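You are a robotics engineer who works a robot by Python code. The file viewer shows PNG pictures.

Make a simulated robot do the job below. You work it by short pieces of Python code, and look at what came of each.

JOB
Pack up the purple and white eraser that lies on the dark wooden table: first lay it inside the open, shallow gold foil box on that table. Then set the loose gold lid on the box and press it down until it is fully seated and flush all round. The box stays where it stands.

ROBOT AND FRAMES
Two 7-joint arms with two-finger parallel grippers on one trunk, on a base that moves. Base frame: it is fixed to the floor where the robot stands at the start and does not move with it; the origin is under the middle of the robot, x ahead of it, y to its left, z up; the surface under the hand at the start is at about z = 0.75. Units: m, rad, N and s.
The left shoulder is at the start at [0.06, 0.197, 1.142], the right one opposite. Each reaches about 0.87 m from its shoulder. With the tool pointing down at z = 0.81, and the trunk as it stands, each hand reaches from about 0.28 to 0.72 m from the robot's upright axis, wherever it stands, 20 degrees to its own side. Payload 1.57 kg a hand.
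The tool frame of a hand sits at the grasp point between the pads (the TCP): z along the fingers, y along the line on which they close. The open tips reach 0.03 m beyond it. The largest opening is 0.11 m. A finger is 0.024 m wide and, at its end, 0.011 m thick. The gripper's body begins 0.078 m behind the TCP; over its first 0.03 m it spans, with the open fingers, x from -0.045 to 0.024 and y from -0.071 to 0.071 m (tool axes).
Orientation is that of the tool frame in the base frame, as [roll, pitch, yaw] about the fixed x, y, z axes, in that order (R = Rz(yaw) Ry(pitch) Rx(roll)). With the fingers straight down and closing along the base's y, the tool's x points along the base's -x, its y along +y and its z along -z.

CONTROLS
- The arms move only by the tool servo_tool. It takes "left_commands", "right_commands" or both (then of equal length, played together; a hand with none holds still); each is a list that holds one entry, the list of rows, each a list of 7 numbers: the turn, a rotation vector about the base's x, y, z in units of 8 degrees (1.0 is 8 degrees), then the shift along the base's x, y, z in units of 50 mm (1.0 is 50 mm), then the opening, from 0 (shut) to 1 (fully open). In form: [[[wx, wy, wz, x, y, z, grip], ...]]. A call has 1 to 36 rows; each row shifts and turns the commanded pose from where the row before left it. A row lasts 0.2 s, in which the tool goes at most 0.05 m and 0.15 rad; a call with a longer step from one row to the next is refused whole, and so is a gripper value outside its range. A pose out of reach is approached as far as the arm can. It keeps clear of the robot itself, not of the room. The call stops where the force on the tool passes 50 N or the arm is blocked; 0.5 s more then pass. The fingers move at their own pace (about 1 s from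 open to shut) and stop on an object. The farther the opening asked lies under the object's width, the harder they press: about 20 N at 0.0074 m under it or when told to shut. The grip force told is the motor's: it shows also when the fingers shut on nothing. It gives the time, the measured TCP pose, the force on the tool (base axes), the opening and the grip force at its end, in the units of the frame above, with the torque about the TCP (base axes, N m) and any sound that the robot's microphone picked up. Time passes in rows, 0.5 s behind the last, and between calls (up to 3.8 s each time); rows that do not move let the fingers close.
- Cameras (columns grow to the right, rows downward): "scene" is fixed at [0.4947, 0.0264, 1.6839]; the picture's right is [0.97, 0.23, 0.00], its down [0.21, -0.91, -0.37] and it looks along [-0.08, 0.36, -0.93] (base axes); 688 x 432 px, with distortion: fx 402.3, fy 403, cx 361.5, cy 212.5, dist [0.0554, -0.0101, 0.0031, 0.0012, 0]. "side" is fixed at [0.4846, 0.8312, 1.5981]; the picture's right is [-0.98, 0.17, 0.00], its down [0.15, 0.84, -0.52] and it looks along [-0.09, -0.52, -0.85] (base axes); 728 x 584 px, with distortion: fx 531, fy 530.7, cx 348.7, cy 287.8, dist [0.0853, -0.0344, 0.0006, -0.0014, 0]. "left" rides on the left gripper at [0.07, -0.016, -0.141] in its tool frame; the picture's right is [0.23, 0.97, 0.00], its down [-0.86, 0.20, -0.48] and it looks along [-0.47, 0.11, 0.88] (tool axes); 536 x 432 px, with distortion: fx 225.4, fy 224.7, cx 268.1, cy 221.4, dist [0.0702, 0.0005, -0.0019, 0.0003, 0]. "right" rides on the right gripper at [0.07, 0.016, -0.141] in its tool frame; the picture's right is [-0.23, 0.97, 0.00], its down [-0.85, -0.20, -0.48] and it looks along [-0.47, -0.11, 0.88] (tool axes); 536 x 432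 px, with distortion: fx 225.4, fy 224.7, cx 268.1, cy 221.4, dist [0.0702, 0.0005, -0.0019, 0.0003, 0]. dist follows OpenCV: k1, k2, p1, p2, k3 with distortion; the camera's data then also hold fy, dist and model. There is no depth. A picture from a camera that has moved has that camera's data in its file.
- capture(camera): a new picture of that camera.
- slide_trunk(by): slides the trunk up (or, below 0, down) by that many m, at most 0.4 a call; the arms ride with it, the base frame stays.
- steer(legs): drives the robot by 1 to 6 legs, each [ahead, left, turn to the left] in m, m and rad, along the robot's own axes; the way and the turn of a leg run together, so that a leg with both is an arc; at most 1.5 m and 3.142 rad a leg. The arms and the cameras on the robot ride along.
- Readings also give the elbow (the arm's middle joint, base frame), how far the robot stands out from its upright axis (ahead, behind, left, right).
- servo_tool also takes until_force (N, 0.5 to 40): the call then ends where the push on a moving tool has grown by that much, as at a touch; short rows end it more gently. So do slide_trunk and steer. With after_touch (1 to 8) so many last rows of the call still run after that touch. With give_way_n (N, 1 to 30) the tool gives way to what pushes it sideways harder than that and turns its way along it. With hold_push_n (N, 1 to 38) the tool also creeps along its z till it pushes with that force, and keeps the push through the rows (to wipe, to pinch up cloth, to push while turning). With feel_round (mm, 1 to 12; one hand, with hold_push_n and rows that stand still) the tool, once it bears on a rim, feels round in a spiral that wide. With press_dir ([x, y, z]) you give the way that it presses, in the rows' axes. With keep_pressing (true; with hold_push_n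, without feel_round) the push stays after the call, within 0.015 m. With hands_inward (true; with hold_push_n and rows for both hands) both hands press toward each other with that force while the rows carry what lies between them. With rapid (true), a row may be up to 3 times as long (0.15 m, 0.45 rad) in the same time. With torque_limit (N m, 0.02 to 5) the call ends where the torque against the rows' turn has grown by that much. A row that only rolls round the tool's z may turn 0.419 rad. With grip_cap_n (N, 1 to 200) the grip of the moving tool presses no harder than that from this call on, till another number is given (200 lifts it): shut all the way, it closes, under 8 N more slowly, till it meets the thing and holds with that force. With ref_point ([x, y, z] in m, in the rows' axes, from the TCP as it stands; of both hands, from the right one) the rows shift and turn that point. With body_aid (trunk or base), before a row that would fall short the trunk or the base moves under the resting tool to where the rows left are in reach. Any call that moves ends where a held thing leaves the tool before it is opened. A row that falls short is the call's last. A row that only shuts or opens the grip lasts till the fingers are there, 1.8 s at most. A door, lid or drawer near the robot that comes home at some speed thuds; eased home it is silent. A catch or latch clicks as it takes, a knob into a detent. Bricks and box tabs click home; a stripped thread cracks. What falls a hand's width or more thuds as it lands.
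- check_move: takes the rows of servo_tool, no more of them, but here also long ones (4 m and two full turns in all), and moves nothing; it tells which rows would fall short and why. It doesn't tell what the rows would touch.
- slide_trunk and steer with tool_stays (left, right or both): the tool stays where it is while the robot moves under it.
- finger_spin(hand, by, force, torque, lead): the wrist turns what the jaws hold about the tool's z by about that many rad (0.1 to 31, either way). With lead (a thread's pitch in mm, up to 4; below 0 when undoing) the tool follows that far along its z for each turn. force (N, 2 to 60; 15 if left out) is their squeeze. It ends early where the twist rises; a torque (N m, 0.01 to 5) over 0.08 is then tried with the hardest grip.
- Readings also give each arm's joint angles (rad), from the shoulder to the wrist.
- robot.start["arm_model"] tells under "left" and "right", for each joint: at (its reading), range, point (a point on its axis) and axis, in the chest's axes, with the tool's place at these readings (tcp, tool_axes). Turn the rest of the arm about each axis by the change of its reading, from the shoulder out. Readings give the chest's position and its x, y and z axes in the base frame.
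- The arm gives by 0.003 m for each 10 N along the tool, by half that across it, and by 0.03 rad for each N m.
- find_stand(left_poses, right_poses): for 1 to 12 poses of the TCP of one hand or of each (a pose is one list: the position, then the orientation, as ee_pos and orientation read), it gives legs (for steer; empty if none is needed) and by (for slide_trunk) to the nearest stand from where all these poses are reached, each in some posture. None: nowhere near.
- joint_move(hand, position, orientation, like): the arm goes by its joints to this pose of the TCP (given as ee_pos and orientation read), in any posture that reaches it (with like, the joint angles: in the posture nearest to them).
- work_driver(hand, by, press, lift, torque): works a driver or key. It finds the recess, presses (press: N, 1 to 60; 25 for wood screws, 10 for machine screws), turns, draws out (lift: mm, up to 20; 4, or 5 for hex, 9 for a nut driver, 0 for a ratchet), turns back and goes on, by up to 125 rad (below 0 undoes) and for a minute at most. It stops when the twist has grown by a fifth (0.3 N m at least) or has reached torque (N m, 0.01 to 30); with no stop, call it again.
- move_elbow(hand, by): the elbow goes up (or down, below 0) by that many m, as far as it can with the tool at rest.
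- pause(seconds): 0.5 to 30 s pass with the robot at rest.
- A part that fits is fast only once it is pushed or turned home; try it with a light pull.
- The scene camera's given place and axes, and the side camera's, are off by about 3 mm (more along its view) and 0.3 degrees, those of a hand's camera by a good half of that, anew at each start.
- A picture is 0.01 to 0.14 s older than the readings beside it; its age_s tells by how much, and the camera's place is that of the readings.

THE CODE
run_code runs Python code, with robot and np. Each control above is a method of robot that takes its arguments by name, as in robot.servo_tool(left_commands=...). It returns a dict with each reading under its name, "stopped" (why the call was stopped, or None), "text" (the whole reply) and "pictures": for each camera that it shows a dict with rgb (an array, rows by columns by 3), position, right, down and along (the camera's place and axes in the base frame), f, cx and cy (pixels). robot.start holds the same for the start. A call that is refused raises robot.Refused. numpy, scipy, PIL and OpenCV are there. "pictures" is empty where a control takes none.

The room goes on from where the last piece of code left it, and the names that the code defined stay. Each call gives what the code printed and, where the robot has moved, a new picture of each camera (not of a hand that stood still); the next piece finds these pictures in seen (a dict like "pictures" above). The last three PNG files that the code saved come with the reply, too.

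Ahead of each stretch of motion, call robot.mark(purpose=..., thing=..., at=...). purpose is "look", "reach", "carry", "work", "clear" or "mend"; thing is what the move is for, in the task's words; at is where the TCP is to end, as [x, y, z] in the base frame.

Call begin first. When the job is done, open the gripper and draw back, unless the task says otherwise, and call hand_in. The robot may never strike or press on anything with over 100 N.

Request:
begin()

```text
The code runs in /workdir/runs/start0.
t: 0.0
left_ee_pos: [0.3089, 0.4706, 1.0466]
left_orientation: [3.141, -0.001, 3.141]
left_ft_force: [0.5, 0.8, -0.7]
left_wrist_torque: [-0.03, 0.0, -0.01]
left_gripper_width: 0.1097
left_grasp_force: 0.1
left_joint angles: [0.653, 0.192, -0.195, 1.993, 0.045, 0.96, -0.871]
left_elbow: [0.128, 0.2624, 1.4412]
right_ee_pos: [0.3792, 0.0339, 0.9699]
right_orientation: [-3.141, -0.003, -3.14]
right_ft_force: [0.1, -0.2, 0.0]
right_wrist_torque: [0.0, -0.02, 0.01]
right_gripper_width: 0.1102
right_grasp_force: 0.1
right_joint angles: [-0.419, 0.408, 0.244, 1.983, -0.138, 0.766, 0.744]
right_elbow: [0.1958, -0.1266, 1.4124]
trunk travel left (down, up): [-0.637, 0.353]
robot x, y, heading: [0.0007, -0.0019, -0.002]
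stands out: [0.436, 0.29, 0.541, 0.284]
chest position: [0.002, 0.0022, 1.1408]
chest axes: [[1.0, 0.0, -0.0016], [0.0, 1.0, -0.0016], [0.0016, 0.0016, 1.0]]
at 0 s; pictures: scene, right, left, side
```

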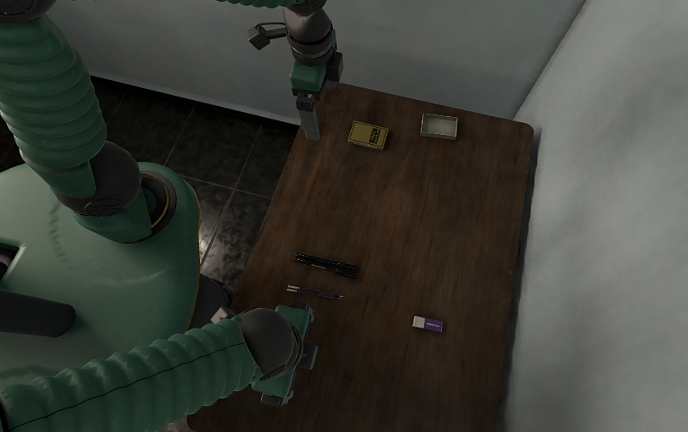

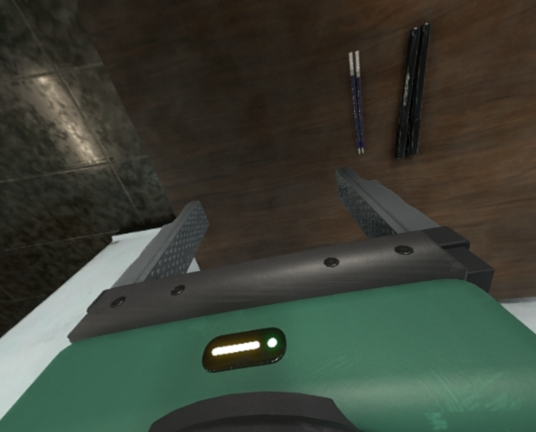

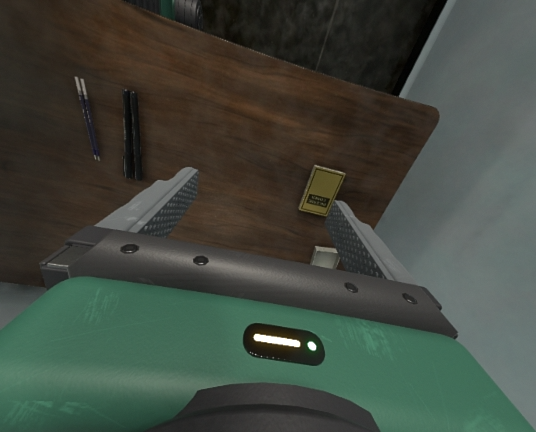

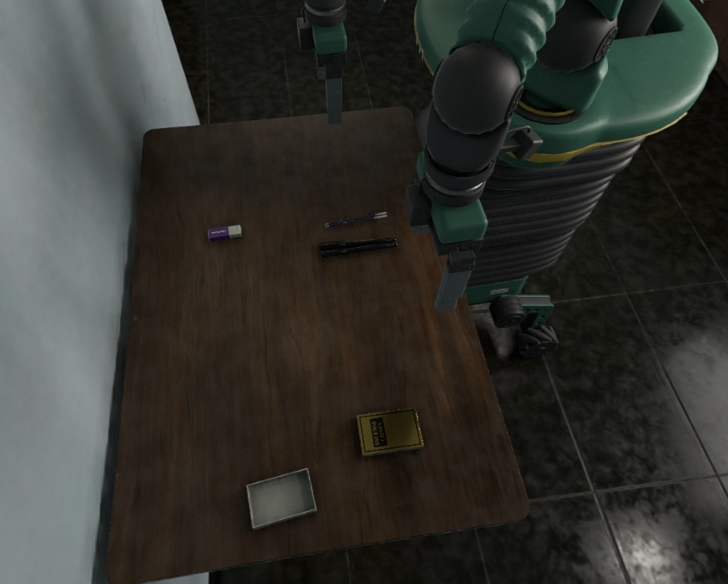

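```python
import cv2, numpy as np
from PIL import Image
P=robot.start['pictures']
for k,v in P.items():
    print(k,{a:(b if a!='rgb' else b.shape) for a,b in v.items()})
print({k:v for k,v in robot.start.items() if k not in('pictures','text')})
def crop(p,x0,y0,x1,y1,s=8,gain=1.0,gamma=0.7):
    im=p['rgb'][y0:y1,x0:x1].astype(np.float32)/255
    im=np.clip(im*gain,0,1)**gamma
    im=cv2.resize((im*255).astype(np.uint8),None,fx=s,fy=s,interpolation=cv2.INTER_CUBIC)
    return im
def save(n,im): Image.fromarray(im).save(n)
save('a.png',crop(P['side'],230,390,440,540,6))
save('b.png',crop(P['scene'],335,100,475,165,9))
save('c.png',np.hstack([crop(P['side'],195,210,255,255,10),crop(P['scene'],398,302,458,347,10)]))
```

```text
scene {'position': array([0.4947, 0.0264, 1.6839]), 'right': array([0.9734, 0.2293, 0.    ]), 'down': array([ 0.2133, -0.9055, -0.3668]), 'along': array([-0.0841,  0.357 , -0.9303]), 'f': 402.3, 'cx': 361.5, 'cy': 212.5, 'fy': 403.0, 'dist': array([ 0.0554, -0.0101,  0.0031,  0.0012,  0.    ]), 'model': 'radial', 'age_s': 0.089, 'rgb': (432, 688, 3)}
right {'position': array([0.3104, 0.05  , 1.1112]), 'right': array([2.268e-01, 9.739e-01, 5.000e-04]), 'down': array([ 0.855 , -0.1993,  0.4787]), 'along': array([ 0.4664, -0.1082, -0.8779]), 'f': 225.4, 'cx': 268.1, 'cy': 221.4, 'fy': 224.7, 'dist': array([ 0.0702,  0.0005, -0.0019,  0.0003,  0.    ]), 'model': 'radial', 'age_s': 0.038, 'rgb': (432, 536, 3)}
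left {'position': array([0.2401, 0.4536, 1.1857]), 'right': array([-2.268e-01,  9.739e-01,  8.000e-04]), 'down': array([0.8554, 0.1988, 0.4783]), 'along': array([ 0.4657,  0.1091, -0.8782]), 'f': 225.4, 'cx': 268.1, 'cy': 221.4, 'fy': 224.7, 'dist': array([ 0.0702,  0.0005, -0.0019,  0.0003,  0.    ]), 'model': 'radial', 'age_s': 0.038, 'rgb': (432, 536, 3)}
side {'position': array([0.4846, 0.8312, 1.5981]), 'right': array([-0.9849,  0.1734,  0.    ]), 'down': array([ 0.1477,  0.8392, -0.5234]), 'along': array([-0.0907, -0.5154, -0.8521]), 'f': 531.0, 'cx': 348.7, 'cy': 287.8, 'fy': 530.7, 'dist': array([ 0.0853, -0.0344,  0.0006, -0.0014,  0.    ]), 'model': 'radial', 'age_s': 0.085, 'rgb': (584, 728, 3)}
{'stopped': None, 't': 0.0, 'left_ee_pos': [0.3089, 0.4706, 1.0466], 'left_orientation': [3.141, -0.001, 3.141], 'left_ft_force': [0.5, 0.8, -0.7], 'left_wrist_torque': [-0.03, 0.0, -0.01], 'left_gripper_width': 0.1097, 'left_grasp_force': 0.1, 'left_joint angles': [0.653, 0.192, -0.195, 1.993, 0.045, 0.96, -0.871], 'left_elbow': [0.128, 0.2624, 1.4412], 'right_ee_pos': [0.3792, 0.0339, 0.9699], 'right_orientation': [-3.141, -0.003, -3.14], 'right_ft_force': [0.1, -0.2, 0.0], 'right_wrist_torque': [0.0, -0.02, 0.01], 'right_gripper_width': 0.1102, 'right_grasp_force': 0.1, 'right_joint angles': [-0.419, 0.408, 0.244, 1.983, -0.138, 0.766, 0.744], 'right_elbow': [0.1958, -0.1266, 1.4124], 'trunk travel left (down, up)': [-0.637, 0.353], 'robot x, y, heading': [0.0007, -0.0019, -0.002], 'stands out': [0.436, 0.29, 0.541, 0.284], 'chest position': [0.002, 0.0022, 1.1408], 'chest axes': [[1.0, 0.0, -0.0016], [0.0, 1.0, -0.0016], [0.0016, 0.0016, 1.0]], 'arm_model': {'left': {'at': [0.6524, 0.19199, -0.19513, 1.99299, 0.0452, 0.95923, -0.87005], 'range': [[-2.25147, 2.25147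], [-0.31416, 2.70526], [-2.56563, 2.56563], [0.03491, 2.56563], [-2.86234, 2.86234], [-2.00713, 2.00713], [-3.00197, 3.00197]], 'point': [[0.0584, 0.1955, -0.0986], [0.0582, 0.1953, 0.0014], [0.0722, 0.206, 0.0929], [0.1278, 0.2571, 0.2999], [0.1945, 0.3336, 0.2724], [0.3059, 0.4656, 0.1522], [0.306, 0.4658, 0.0822]], 'axis': [[-0.0016, -0.0016, 1.0], [-0.6072, 0.7946, 0.0003], [-0.1501, -0.1143, -0.982], [-0.747, 0.6638, 0.0369], [-0.5293, -0.6274, 0.5712], [-0.7644, 0.6447, -0.0002], [-0.0025, -0.0027, 1.0]], 'slides': [False, False, False, False, False, False, False], 'tcp': [0.3065, 0.4663, -0.0908], 'tool_axes': [[-1.0, 0.0, -0.0025], [0.0, 1.0, 0.0027], [0.0025, 0.0027, -1.0]]}, 'right': {'at': [-0.41818, 0.40806, 0.2447, 1.98269, -0.13875, 0.76585, 0.74334], 'range': [[-2.25147, 2.25147], [-0.31416, 2.70526], [-2.56563, 2.56563], [0.03491, 2.56563], [-2.86234, 2.86234], [-2.00713, 2.00713], [-3.00197, 3.00197]], 'point': [[0.0584, -0.1989, -0.0993], [0.0582, -0.1991, 0.0007], [0.0919, -0.1842, 0.0864], [0.1958, -0.1288, 0.2725], [0.2684, -0.0687, 0.2258], [0.376, 0.0304, 0.0746], [0.3762, 0.0305, 0.0046]], 'axis': [[0.0016, 0.0016, -1.0], [-0.406, 0.9139, 0.0009], [0.3612, 0.1596, 0.9187], [-0.5972, 0.7962, 0.0965], [0.5116, 0.4708, -0.7187], [-0.6769, 0.7361, 0.0003], [0.002, 0.0023, -1.0]], 'slides': [False, False, False, False, False, False, False], 'tcp': [0.3765, 0.0309, -0.1684], 'tool_axes': [[-1.0, -0.0002, -0.002], [-0.0002, 1.0, 0.0023], [0.002, 0.0023, -1.0]]}}}
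at 0 s; pictures: a.png, b.png, c.png
```

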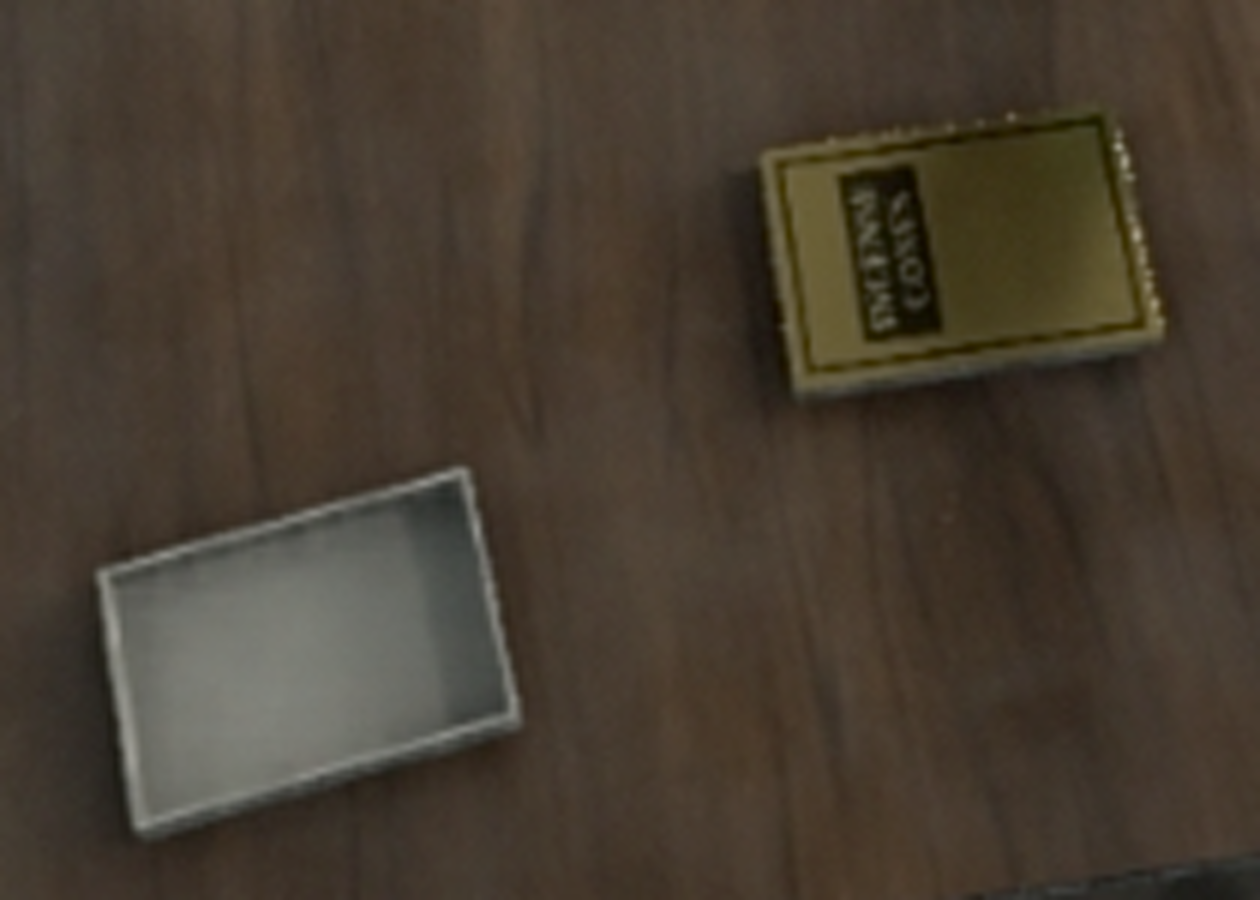

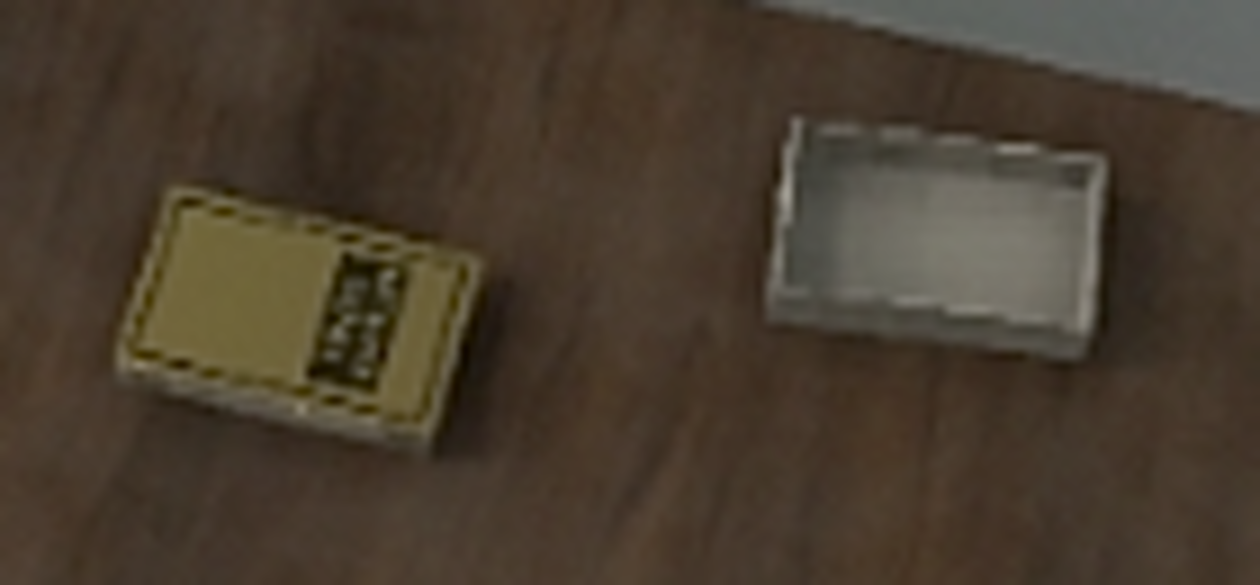

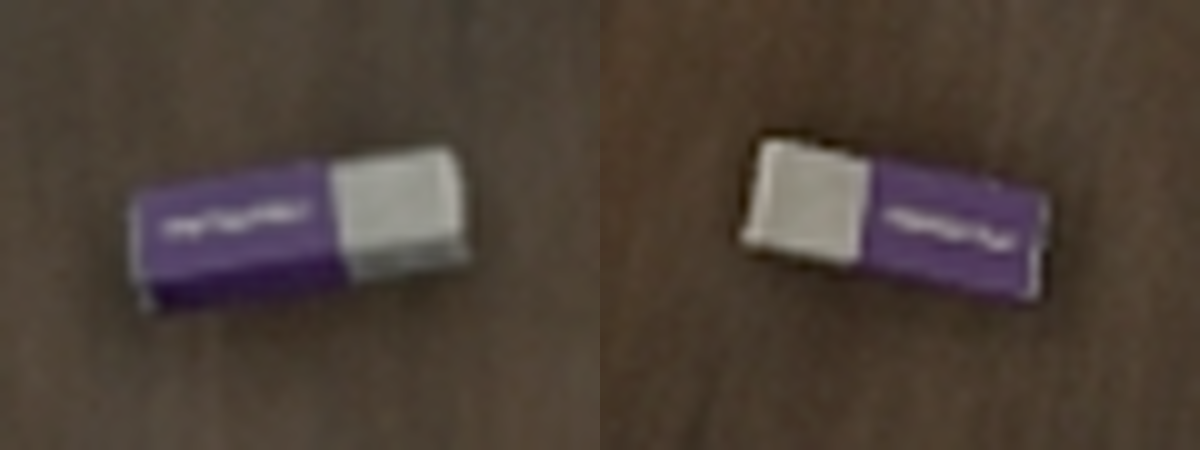

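```python
def KD(p): return np.array([[p['f'],0,p['cx']],[0,p['fy'],p['cy']],[0,0,1.]]),np.array(p['dist'],float)
def Rcam(p):
    R=np.array([p['right'],p['down'],p['along']],float).T
    u,s,vt=np.linalg.svd(R); return u@vt
def ray(p,uv):
    K,D=KD(p); n=cv2.undistortPoints(np.array([[uv]],float),K,D)[0,0]
    d=Rcam(p)@np.array([n[0],n[1],1.]); return np.array(p['position'],float),d/np.linalg.norm(d)
def onz(p,uv,z):
    o,d=ray(p,uv); return o+d*(z-o[2])/d[2]
def proj(p,X):
    K,D=KD(p); X=np.atleast_2d(X); Xc=(X-p['position'])@Rcam(p)
    return cv2.projectPoints(Xc.reshape(-1,1,3),np.zeros(3),np.zeros(3),K,D)[0][:,0]
def tri(obs):
    A=np.zeros((3,3));b=np.zeros(3);rs=[ray(p,uv) for p,uv in obs]
    for o,d in rs:
        M=np.eye(3)-np.outer(d,d);A+=M;b+=M@o
    X=np.linalg.solve(A,b)
    return X,[np.linalg.norm(np.cross(X-o,d)) for o,d in rs]
def un(x0,y0,s): return lambda u,v:(x0+(u+.5)/s-.5,y0+(v+.5)/s-.5)
np.set_printoptions(precision=4,suppress=True)
a=un(230,390,6);b=un(335,100,9)
S,C=P['side'],P['scene']
def rect(name,ps):
    X=[]
    for s_,c_ in ps:
        x,e=tri([(S,s_),(C,c_)]);X.append(x);print(name,x,np.round(e,4))
    X=np.array(X);print(' centre',X.mean(0),'sides',[round(np.linalg.norm(X[i]-X[(i+1)%4]),4) for i in range(4)],'ang',[round(np.degrees(np.arctan2(*(X[(i+1)%4]-X[i])[[1,0]])),1) for i in range(4)])
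    return X
box=rect('box',[(a(466,468),b(775,290)),(a(100,572),b(1093,328)),(a(138,830),b(1107,157)),(a(519,715),b(793,120))])
lid=rect('lid',[(a(1115,105),b(115,362)),(a(760,153),b(432,436)),(a(796,390),b(487,255)),(a(1165,332),b(170,185))])
c1=un(195,210,10);c2=un(398-60,302,10)
er=rect('er',[(c1(452,147),c2(742,243)),(c1(132,190),c2(1035,300)),(c1(143,280),c2(1048,198)),(c1(465,232),c2(765,138))])
for z in(.75,):
    print('table corners',onz(S,(528,515),z),onz(C,(332,82),z),onz(C,(533,125),z),onz(S,(143,130),z),onz(S,(412,107),z))
save('a.png',crop(P['left'],280,150,370,280,8))
```

```text
box [0.512  0.6329 0.7748] [0.0004 0.0004]
box [0.6034 0.6409 0.7749] [0.0001 0.0001]
box [0.5984 0.6995 0.7755] [0.0003 0.0003]
box [0.5067 0.6913 0.776 ] [0.0005 0.0005]
 centre [0.5551 0.6662 0.7753] sides [np.float64(0.0917), np.float64(0.0588), np.float64(0.092), np.float64(0.0586)] ang [np.float64(5.0), np.float64(94.9), np.float64(-174.9), np.float64(-84.8)]
lid [0.3291 0.5691 0.7685] [0.0006 0.0006]
lid [0.4248 0.5658 0.769 ] [0.0008 0.0008]
lid [0.4274 0.6279 0.7712] [0.0004 0.0004]
lid [0.3312 0.6299 0.7715] [0.0009 0.0009]
 centre [0.3781 0.5982 0.77  ] sides [np.float64(0.0957), np.float64(0.0622), np.float64(0.0962), np.float64(0.061)] ang [np.float64(-2.0), np.float64(87.6), np.float64(178.8), np.float64(-91.9)]
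er [0.5812 0.1446 0.7649] [0.0011 0.0011]
er [0.6438 0.1475 0.7681] [0. 0.]
er [0.6431 0.1693 0.7674] [0.0003 0.0003]
er [0.581  0.1674 0.7666] [0.0001 0.0001]
 centre [0.6123 0.1572 0.7668] sides [np.float64(0.0627), np.float64(0.0219), np.float64(0.0621), np.float64(0.0229)] ang [np.float64(2.6), np.float64(91.8), np.float64(-178.3), np.float64(-89.5)]
table corners [0.2037 0.747  0.75  ] [0.2368 0.7542 0.75  ] [0.8018 0.7379 0.75  ] [ 0.7762 -0.1712  0.75  ] [ 0.1619 -0.1459  0.75  ]
at 0 s; pictures: a.png
```

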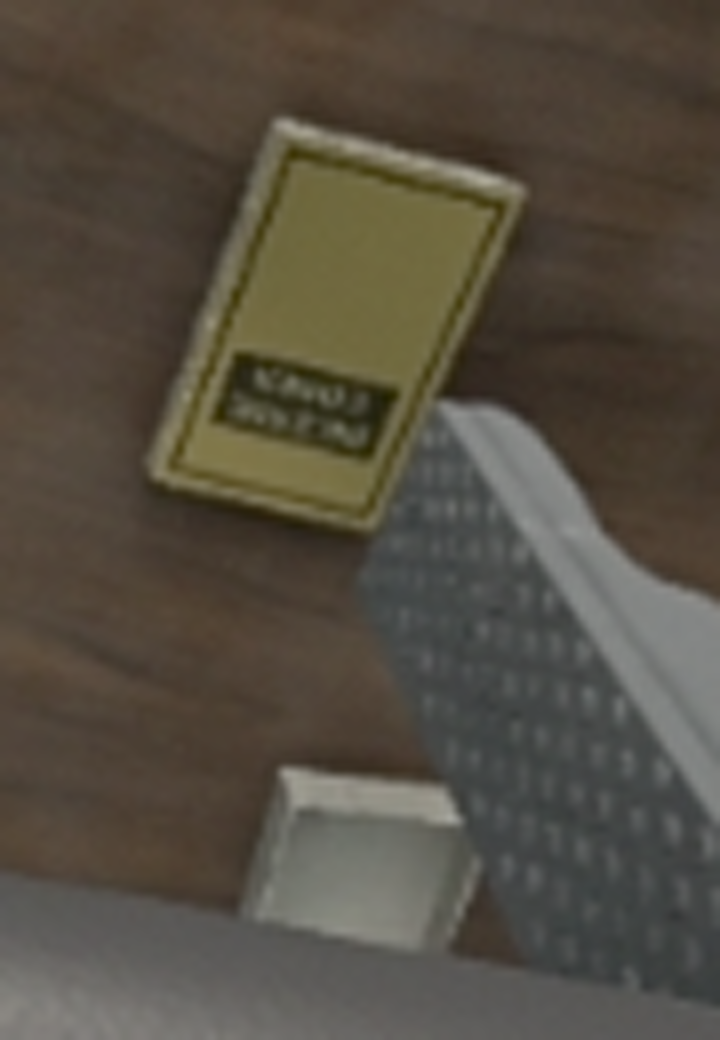

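```python
from scipy.spatial.transform import Rotation as Rot
def pose(x,y,z,yawdeg): return [x,y,z,np.pi,0,np.pi+np.radians(yawdeg)]
ps=[pose(.612,.157,.783,2),pose(.612,.157,.88,2),pose(.555,.666,.785,5),pose(.555,.666,.88,5),pose(.378,.598,.785,-1.5),pose(.378,.598,.88,-1.5)]
r=robot.find_stand(left_poses=ps);print(r['text'])
r=robot.find_stand(left_poses=ps[2:]);print(r['text'])
r=robot.find_stand(left_poses=ps[:2]);print(r['text'])
print('wall left',onz(C,(92,76),0),onz(C,(295,126),0))
print('wall front',onz(S,(200,122),0),onz(S,(165,5),0))
print('wheel',onz(S,(540,345),0.03),onz(S,(505,310),0.1))
def avg(cam,n=8):
    ims=[];
    for i in range(n):
        p=robot.capture(camera=cam)['pictures'][cam];ims.append(p['rgb'].astype(np.float32))
    q=dict(p);q['rgb']=np.mean(ims,0);return q
S0=avg('side');C0=avg('scene');L0=avg('left');R0=avg('right',4)
save('a.png',crop(S0,380,0,728,400,3,1.5,.6))
save('b.png',crop(C0,0,0,380,432,3,1.5,.6))
save('c.png',crop(L0,0,0,536,432,2,1.2,.7))
```

```text
legs: [[0.15, 0.225, 0.0], [0.0, 0.0, -0.524]]
by: 0.2
legs: [[0.15, 0.3, 0.0]]
by: 0.2
legs: [[0.0, 0.0, -0.262]]
by: 0.0
wall left [-1.157   1.0846  0.    ] [-0.0796  1.0413  0.    ]
wall front [ 0.7981 -1.0702  0.    ] [ 0.9349 -1.9456  0.    ]
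wheel [-0.2518  0.2023  0.03  ] [-0.1545  0.0942  0.1   ]
at 0 s; pictures: scene, side, a.png, b.png, c.png
```

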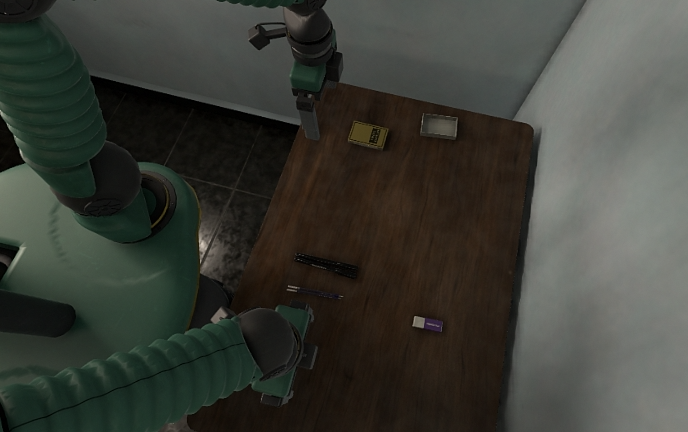

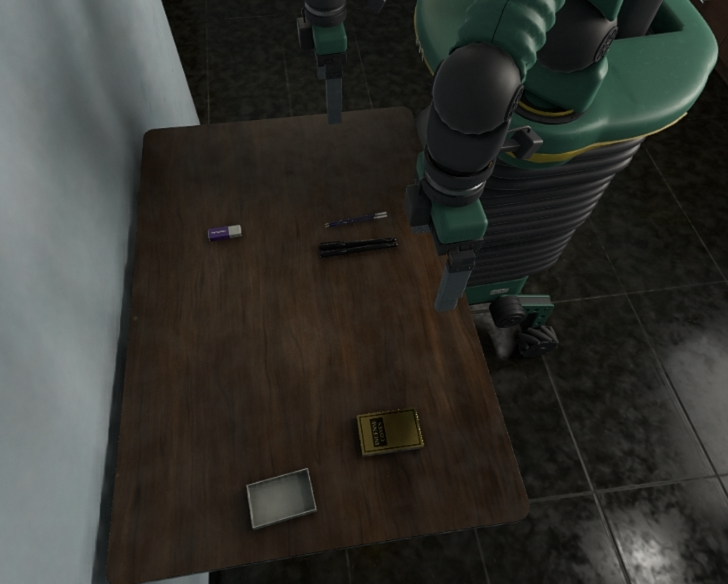

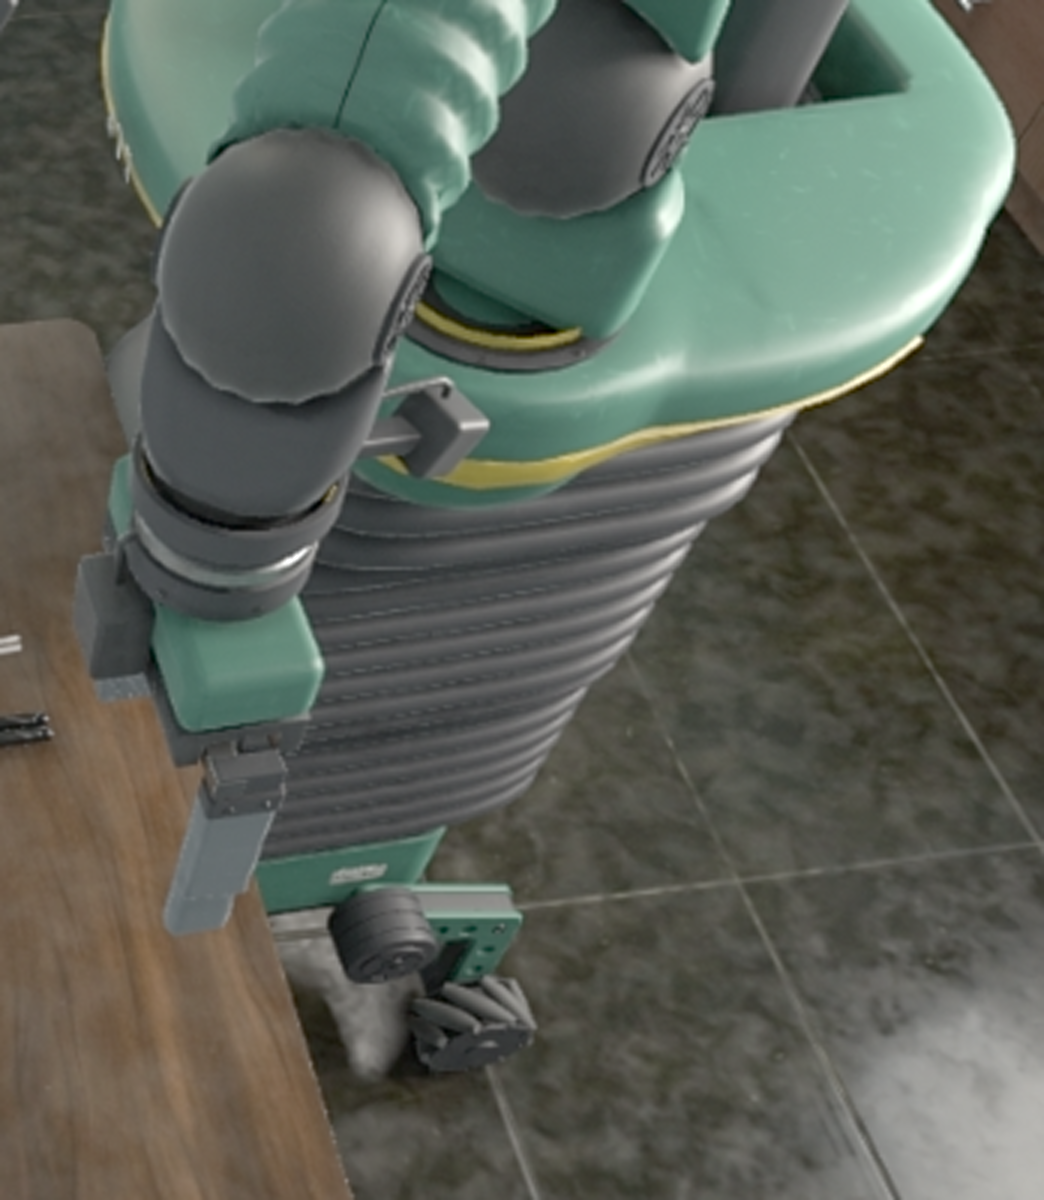

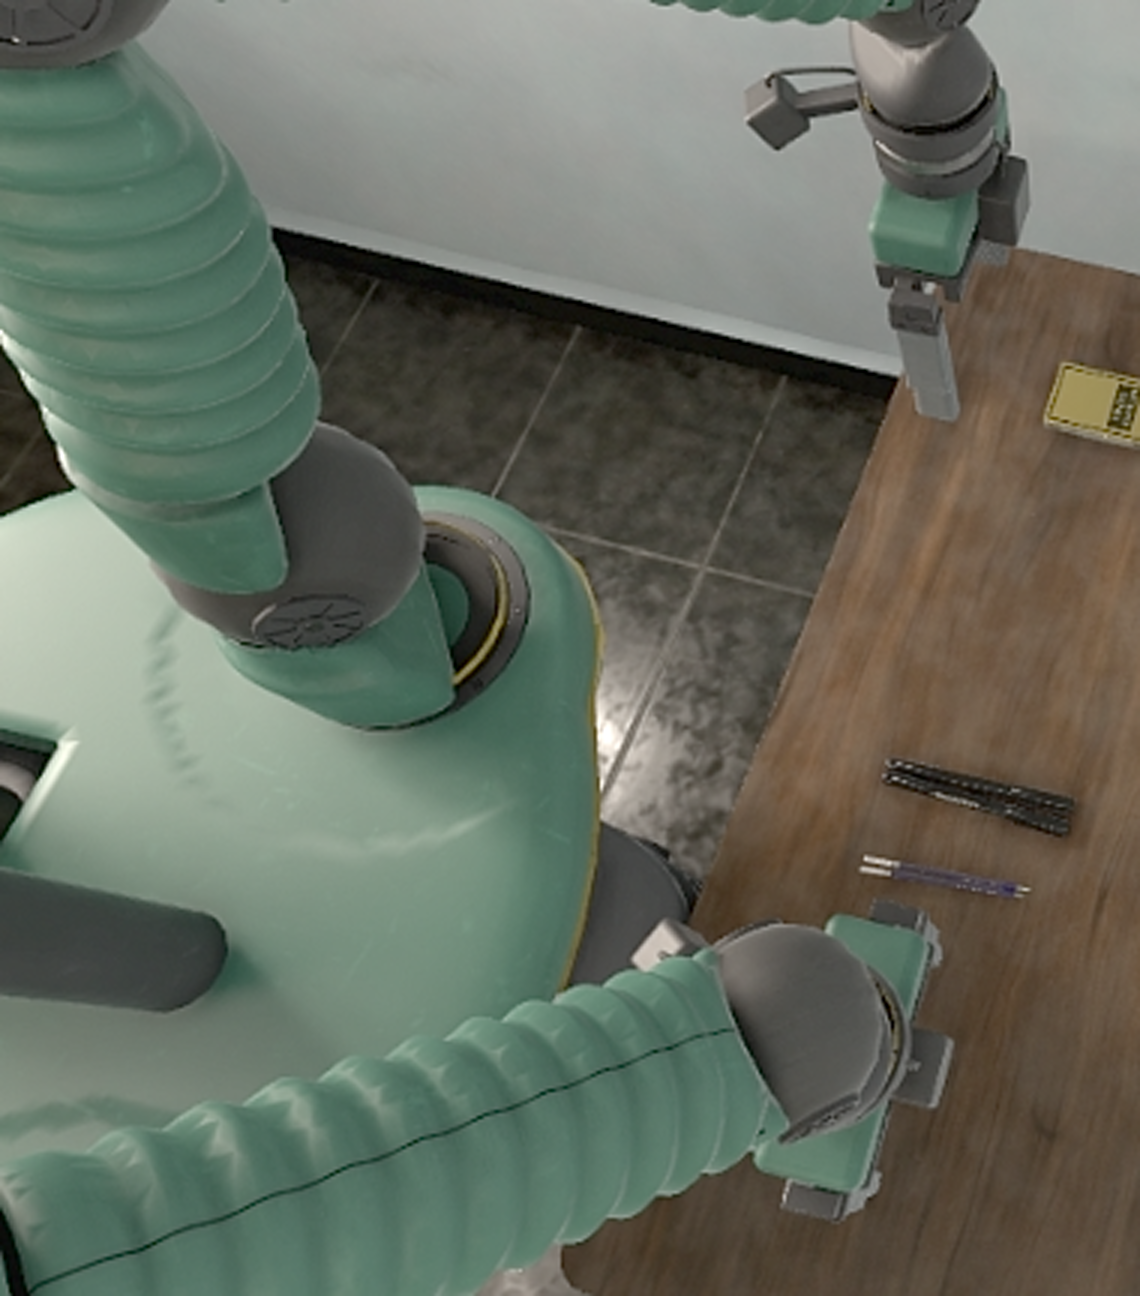

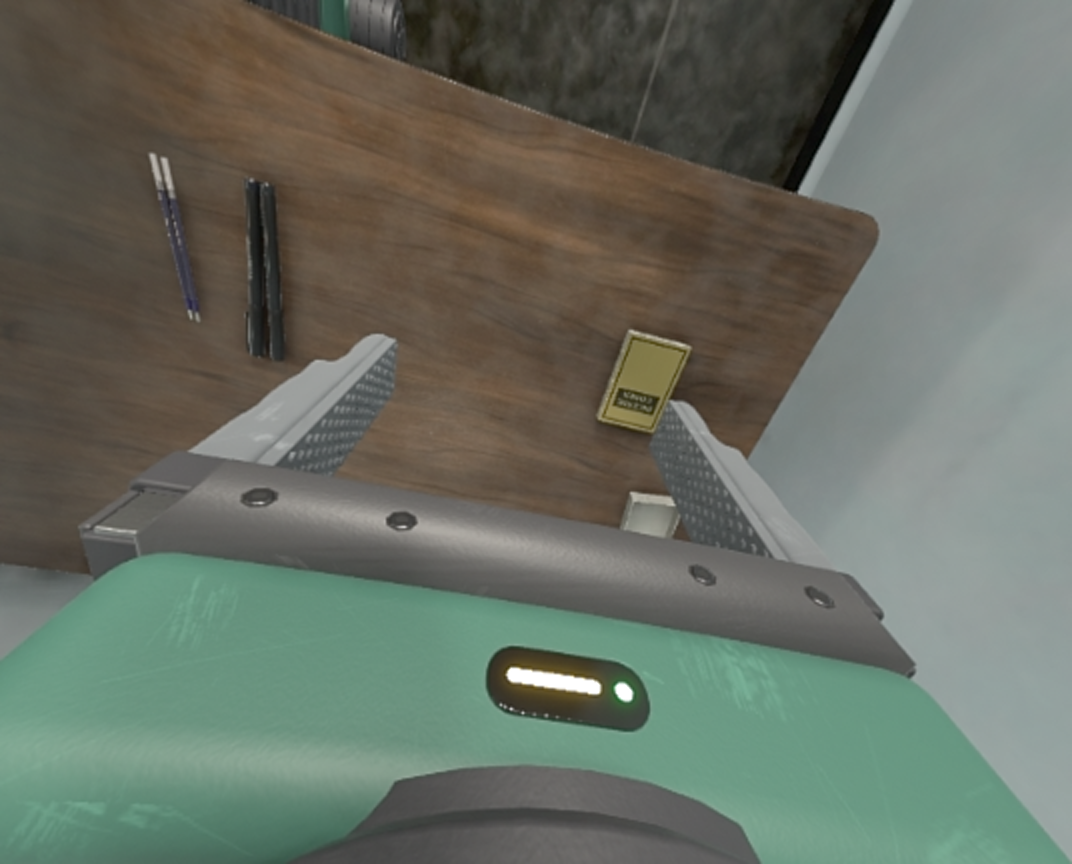

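```python
save('a.png',np.hstack([crop(L0,120,155,210,245,7,1.2,.8),crop(L0,315,190,405,280,7,1.2,.8)]))
save('b.png',np.vstack([crop(S0,310,200,410,265,8,1.5,.6),crop(C0,275,245,375,305,8,1.5,.6)]))
save('c.png',np.hstack([crop(L0,65,65,155,190,7,1.5,.6),crop(R0,340,15,440,165,7,1.5,.6)[:875]]))
st=robot.start
def Rof(o): return Rot.from_euler('xyz',o)
p0=np.array(st['left_ee_pos'])
d1=(np.array([.612,.157,.86])-p0)/.05
r=robot.check_move(left_commands=[[[0,0,2/8,*d1,.5],[0,0,0,0,0,-.075/.05,.5]]]);print(r['text'])
```

```text
every row is in reach
at 0 s; pictures: scene, side, a.png, b.png, c.png
```

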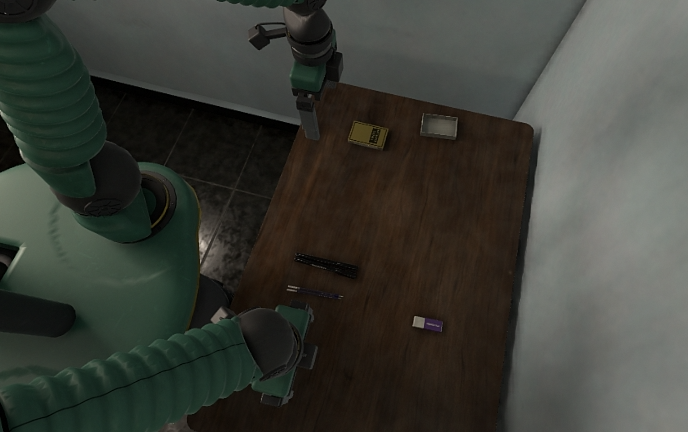

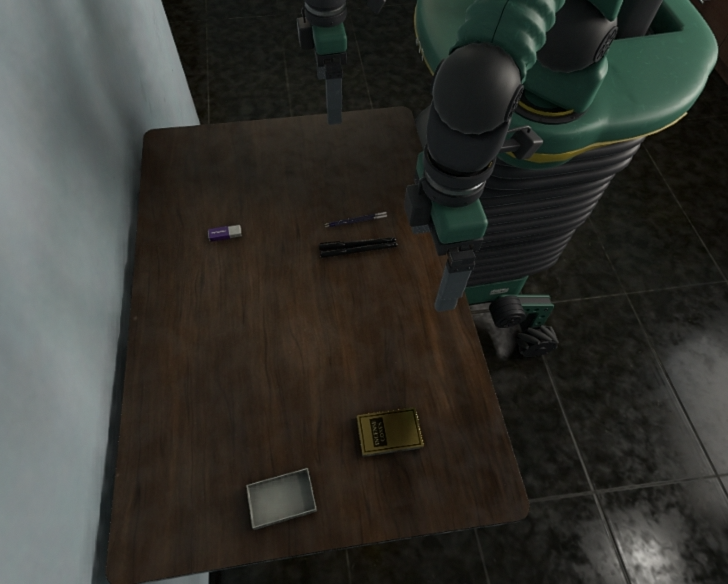

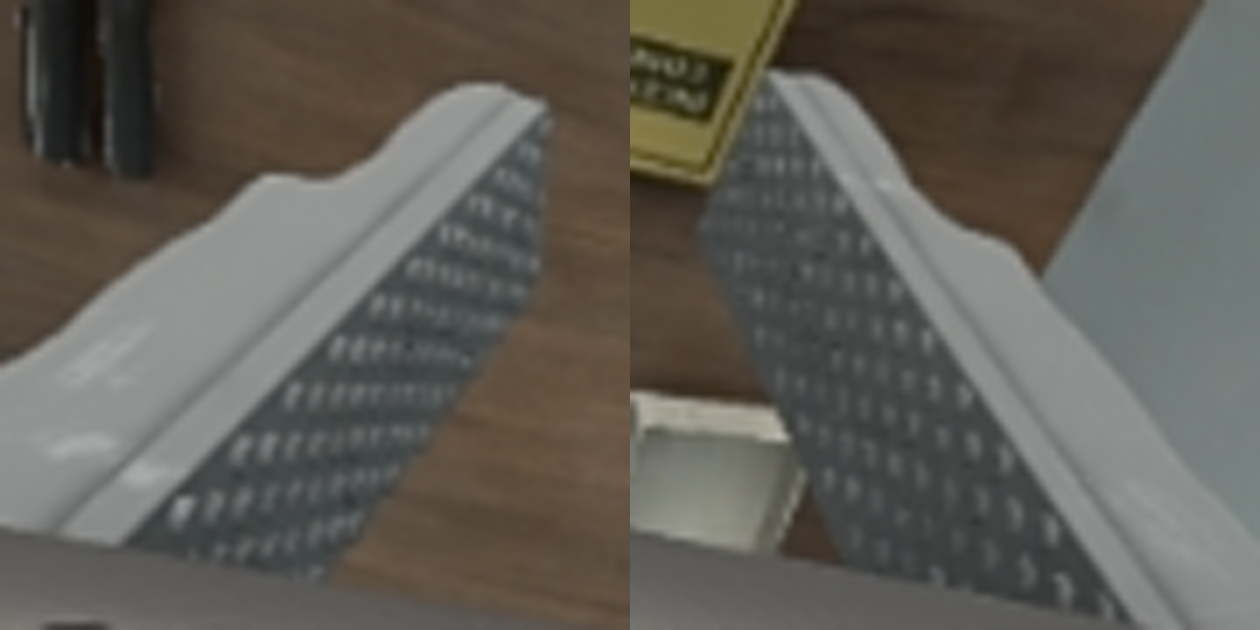

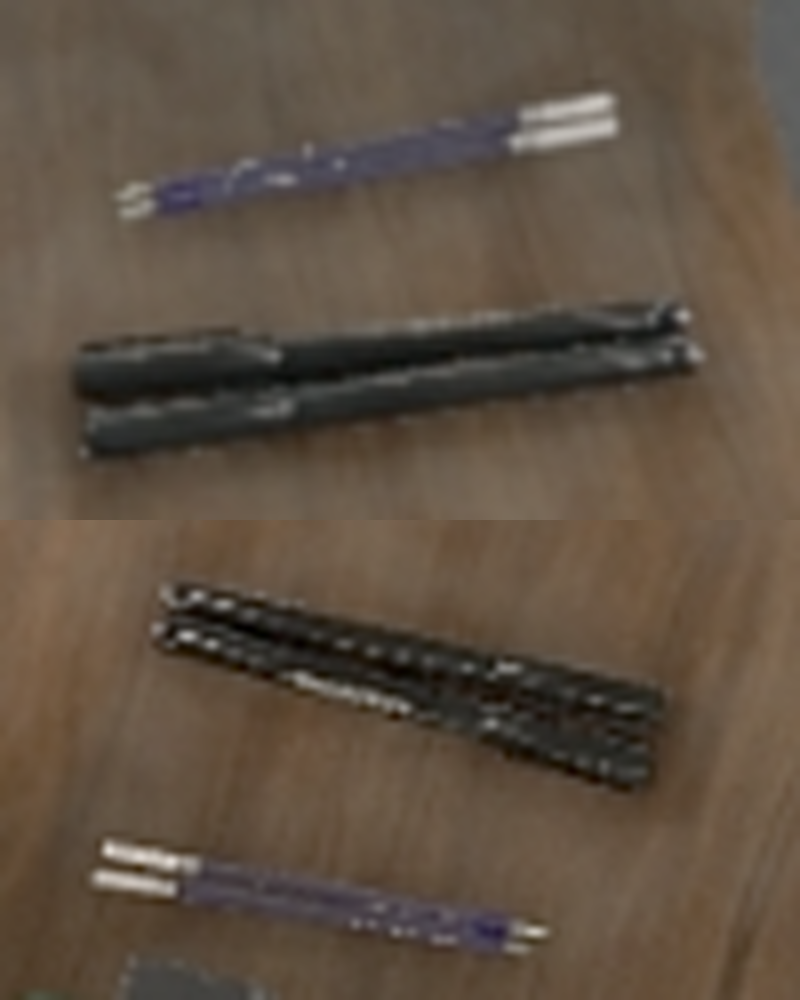

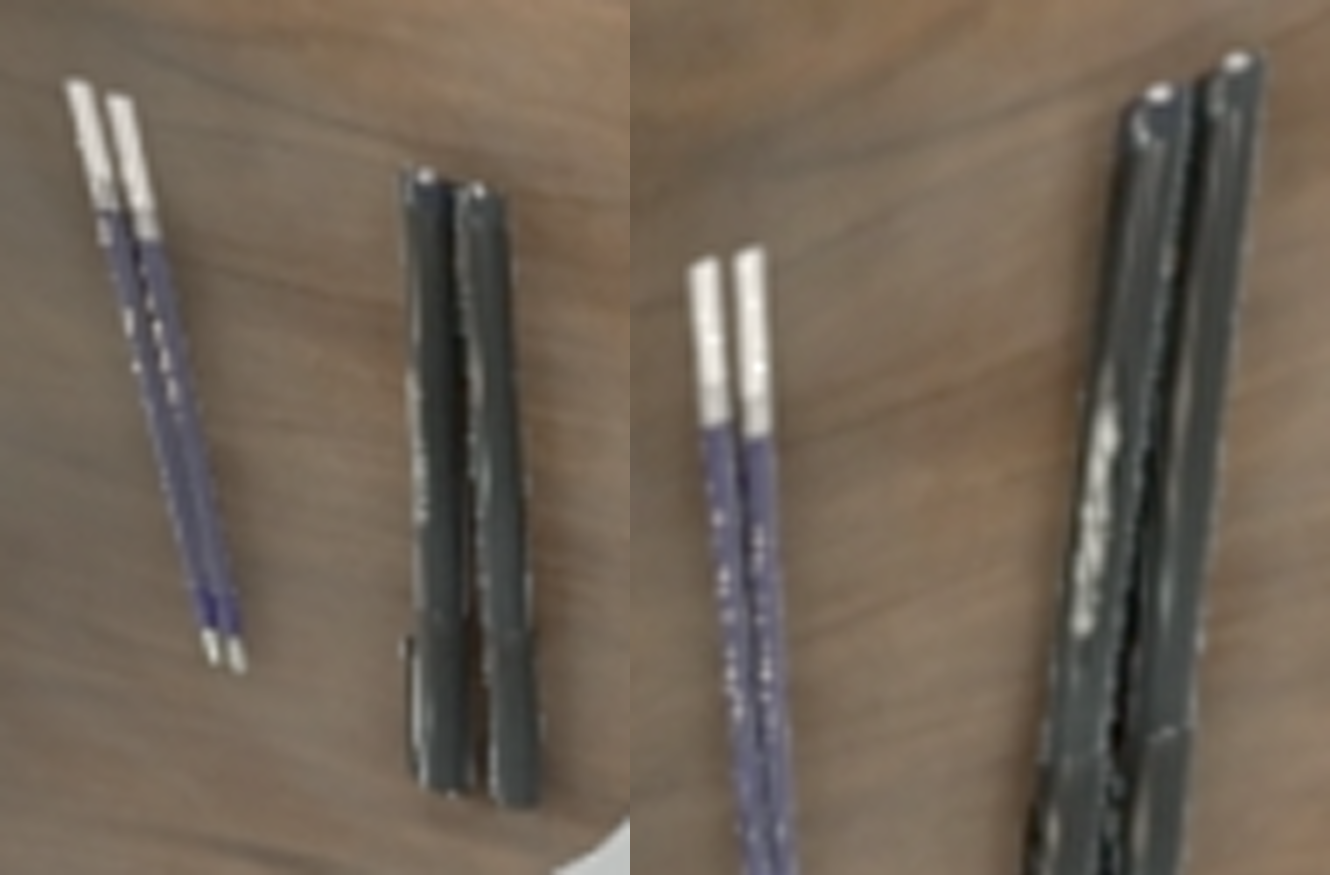

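```python
def toolcam(p,pos,ori):
    R=Rof(ori).as_matrix();q=dict(p)
    q['position']=R.T@(np.array(p['position'])-pos)
    for k in('right','down','along'):q[k]=R.T@np.array(p[k])
    return q
def onplane(p,uv,ax,val):
    o,d=ray(p,uv);return o+d*(val-o[ax])/d[ax]
T0=toolcam(L0,p0,st['left_orientation']);print(T0['position'],T0['right'],T0['down'],T0['along'])
f1=un(120,155,7);f2=un(315-90,190,7)
for uv in[(550,103),(505,87),(465,85),(430,108),(375,158),(325,181),(265,175),(180,237),(60,335),(128,542)]:print(onplane(T0,f1(*uv),0,.012))
print()
for uv in[(765,72),(810,73),(850,100),(910,185),(950,225),(1005,243),(1185,470),(1130,620)]:print(onplane(T0,f2(*uv),0,.012))
s=un(310,200,8);c=un(275,245-65,8);l=un(65,65,7);rr=un(340-90,15,7)
for o in[[(S0,s(612,101)),(C0,c(94,878)),(L0,l(76,80)),(R0,rr(703,260))],[(S0,s(618,126)),(C0,c(103,849)),(L0,l(119,95)),(R0,rr(750,249))]]:
    print(tri(o),tri(o[:2]),tri(o[2:]))
print(tri([(S0,s(118,215)),(C0,c(548,932)),(L0,l(240,672))]))
```

```text
[ 0.0689 -0.017  -0.139 ] [0.2274 0.9738 0.    ] [-0.8548  0.1996 -0.479 ] [-0.4665  0.1089  0.8778]
[ 0.012  -0.0564  0.0261]
[ 0.012  -0.0615  0.0278]
[ 0.012  -0.0649  0.0256]
[ 0.012  -0.0654  0.0165]
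[ 0.012  -0.065   0.0007]
[ 0.012  -0.0665 -0.0068]
[ 0.012  -0.0707 -0.0083]
[ 0.012  -0.0707 -0.0233]
[ 0.012  -0.0699 -0.0414]
[ 0.012  -0.0557 -0.0624]

[0.012  0.0493 0.0255]
[0.012  0.0555 0.0284]
[0.012  0.0584 0.0223]
[0.012  0.058  0.0015]
[ 0.012   0.0592 -0.0063]
[ 0.012   0.064  -0.0078]
[ 0.012   0.0636 -0.0426]
[ 0.012   0.0496 -0.0621]
(array([0.2884, 0.1592, 0.755 ]), [np.float64(0.002395311417318369), np.float64(0.002546537121233929), np.float64(0.0031989231210277293), np.float64(0.0016272286221132438)]) (array([0.2878, 0.1585, 0.7582]), [np.float64(0.0012893636571917103), np.float64(0.0012893636571917229)]) (array([0.2895, 0.16  , 0.7505]), [np.float64(0.0001955661820464944), np.float64(0.00019556618204655347)])
(array([0.2887, 0.1674, 0.7551]), [np.float64(0.0022962629744115097), np.float64(0.0027809416369540692), np.float64(0.003146424084877417), np.float64(0.0019775760654024816)]) (array([0.288 , 0.1669, 0.7585]), [np.float64(0.0013719142600326765), np.float64(0.001371914260032567)]) (array([0.29  , 0.168 , 0.7504]), [np.float64(0.0002577200283381648), np.float64(0.00025772002833810516)])
(array([0.4169, 0.1736, 0.7547]), [np.float64(0.002801821622673945), np.float64(0.0003183893436203813), np.float64(0.0026275141873816424)])
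at 0 s; pictures: none, as the robot has not moved
```

```python
cur={'pos':p0.copy(),'R':Rof(st['left_orientation']),'g':1.0}
last=st
def Rdown(yawdeg): return Rof([np.pi,0,np.pi+np.radians(yawdeg)])
def rows_to(pts,R1=None,g1=None,n=None,vmax=.04,start=None):
    """smooth path (Bezier with control points pts) from the current pose"""
    p=np.array([cur['pos'] if start is None else start]+[np.array(q,float) for q in pts])
    from math import comb
    k=len(p)-1;t=np.linspace(0,1,400)[:,None]
    B=sum(comb(k,i)*t**i*(1-t)**(k-i)*p[i] for i in range(k+1))
    s=np.r_[0,np.cumsum(np.linalg.norm(np.diff(B,axis=0),axis=1))]
    if n is None:n=max(3,int(np.ceil(1.5*s[-1]/vmax)))
    u=np.linspace(0,1,n+1);u=3*u**2-2*u**3
    Q=np.array([np.interp(u*s[-1],s,B[:,i]) for i in range(3)]).T
    rv=np.zeros(3) if R1 is None else (R1*cur['R'].inv()).as_rotvec()
    g0=cur['g'];g1=g0 if g1 is None else g1
    return [[*map(float,rv*(u[i+1]-u[i])/np.radians(8)),*map(float,(Q[i+1]-Q[i])/.05),float(np.clip(g0+(g1-g0)*u[i+1],0,1))] for i in range(n)]
def upd(r):
    global last;last=r
    cur['pos']=np.array(r['left_ee_pos']);cur['R']=Rof(r['left_orientation'])
    print('\n'.join(l for l in r['text'].split('\n') if not l.startswith(('right_','chest axes','stands','trunk'))))
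def run(rows,**kw):
    r=robot.servo_tool(left_commands=[rows],**kw);cur['g']=rows[-1][6];upd(r);return r
views={'start':(L0,p0.copy(),st['left_orientation'],st['left_gripper_width'])}
def snap(name,n=6):
    q=avg('left',n);r=robot.capture(camera='left')
    rr_=r if 'left_ee_pos' in r else last
    views[name]=(q,np.array(rr_['left_ee_pos']),rr_['left_orientation'],rr_['left_gripper_width']);
    print(name,views[name][1:],toolcam(q,*views[name][1:3])['position']);return q
robot.mark(purpose='reach',thing='purple and white eraser',at=[.612,.157,.784])
r=run(rows_to([(.56,.30,1.0),(.612,.157,.92),(.612,.157,.83)],Rdown(1.5),.45))
L1=snap('over_er')
save('a.png',crop(L1,180,110,360,270,6,1.2,.8))
```

```text
t: 5.0
left_ee_pos: [0.6125, 0.1549, 0.8297]
left_orientation: [-3.141, -0.001, -3.118]
left_ft_force: [0.2, 0.7, 0.5]
left_wrist_torque: [0.01, 0.01, 0.04]
left_gripper_width: 0.0499
left_grasp_force: 0.1
left_joint angles: [-0.087, 1.105, -0.016, 1.173, 0.017, 0.864, 0.091]
left_elbow: [0.3535, 0.1733, 1.251]
left joints allow a turn about the tool's z of: [3.491, -1.92]
robot x, y, heading: [0.0007, -0.0019, -0.002]
chest position: [0.0021, 0.0005, 1.1405]
over_er (array([0.6125, 0.1549, 0.8297]), [-3.141, -0.001, -3.118], 0.0499) [ 0.0699 -0.017  -0.1408]
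at 5 s; pictures: scene, left, side, a.png
```

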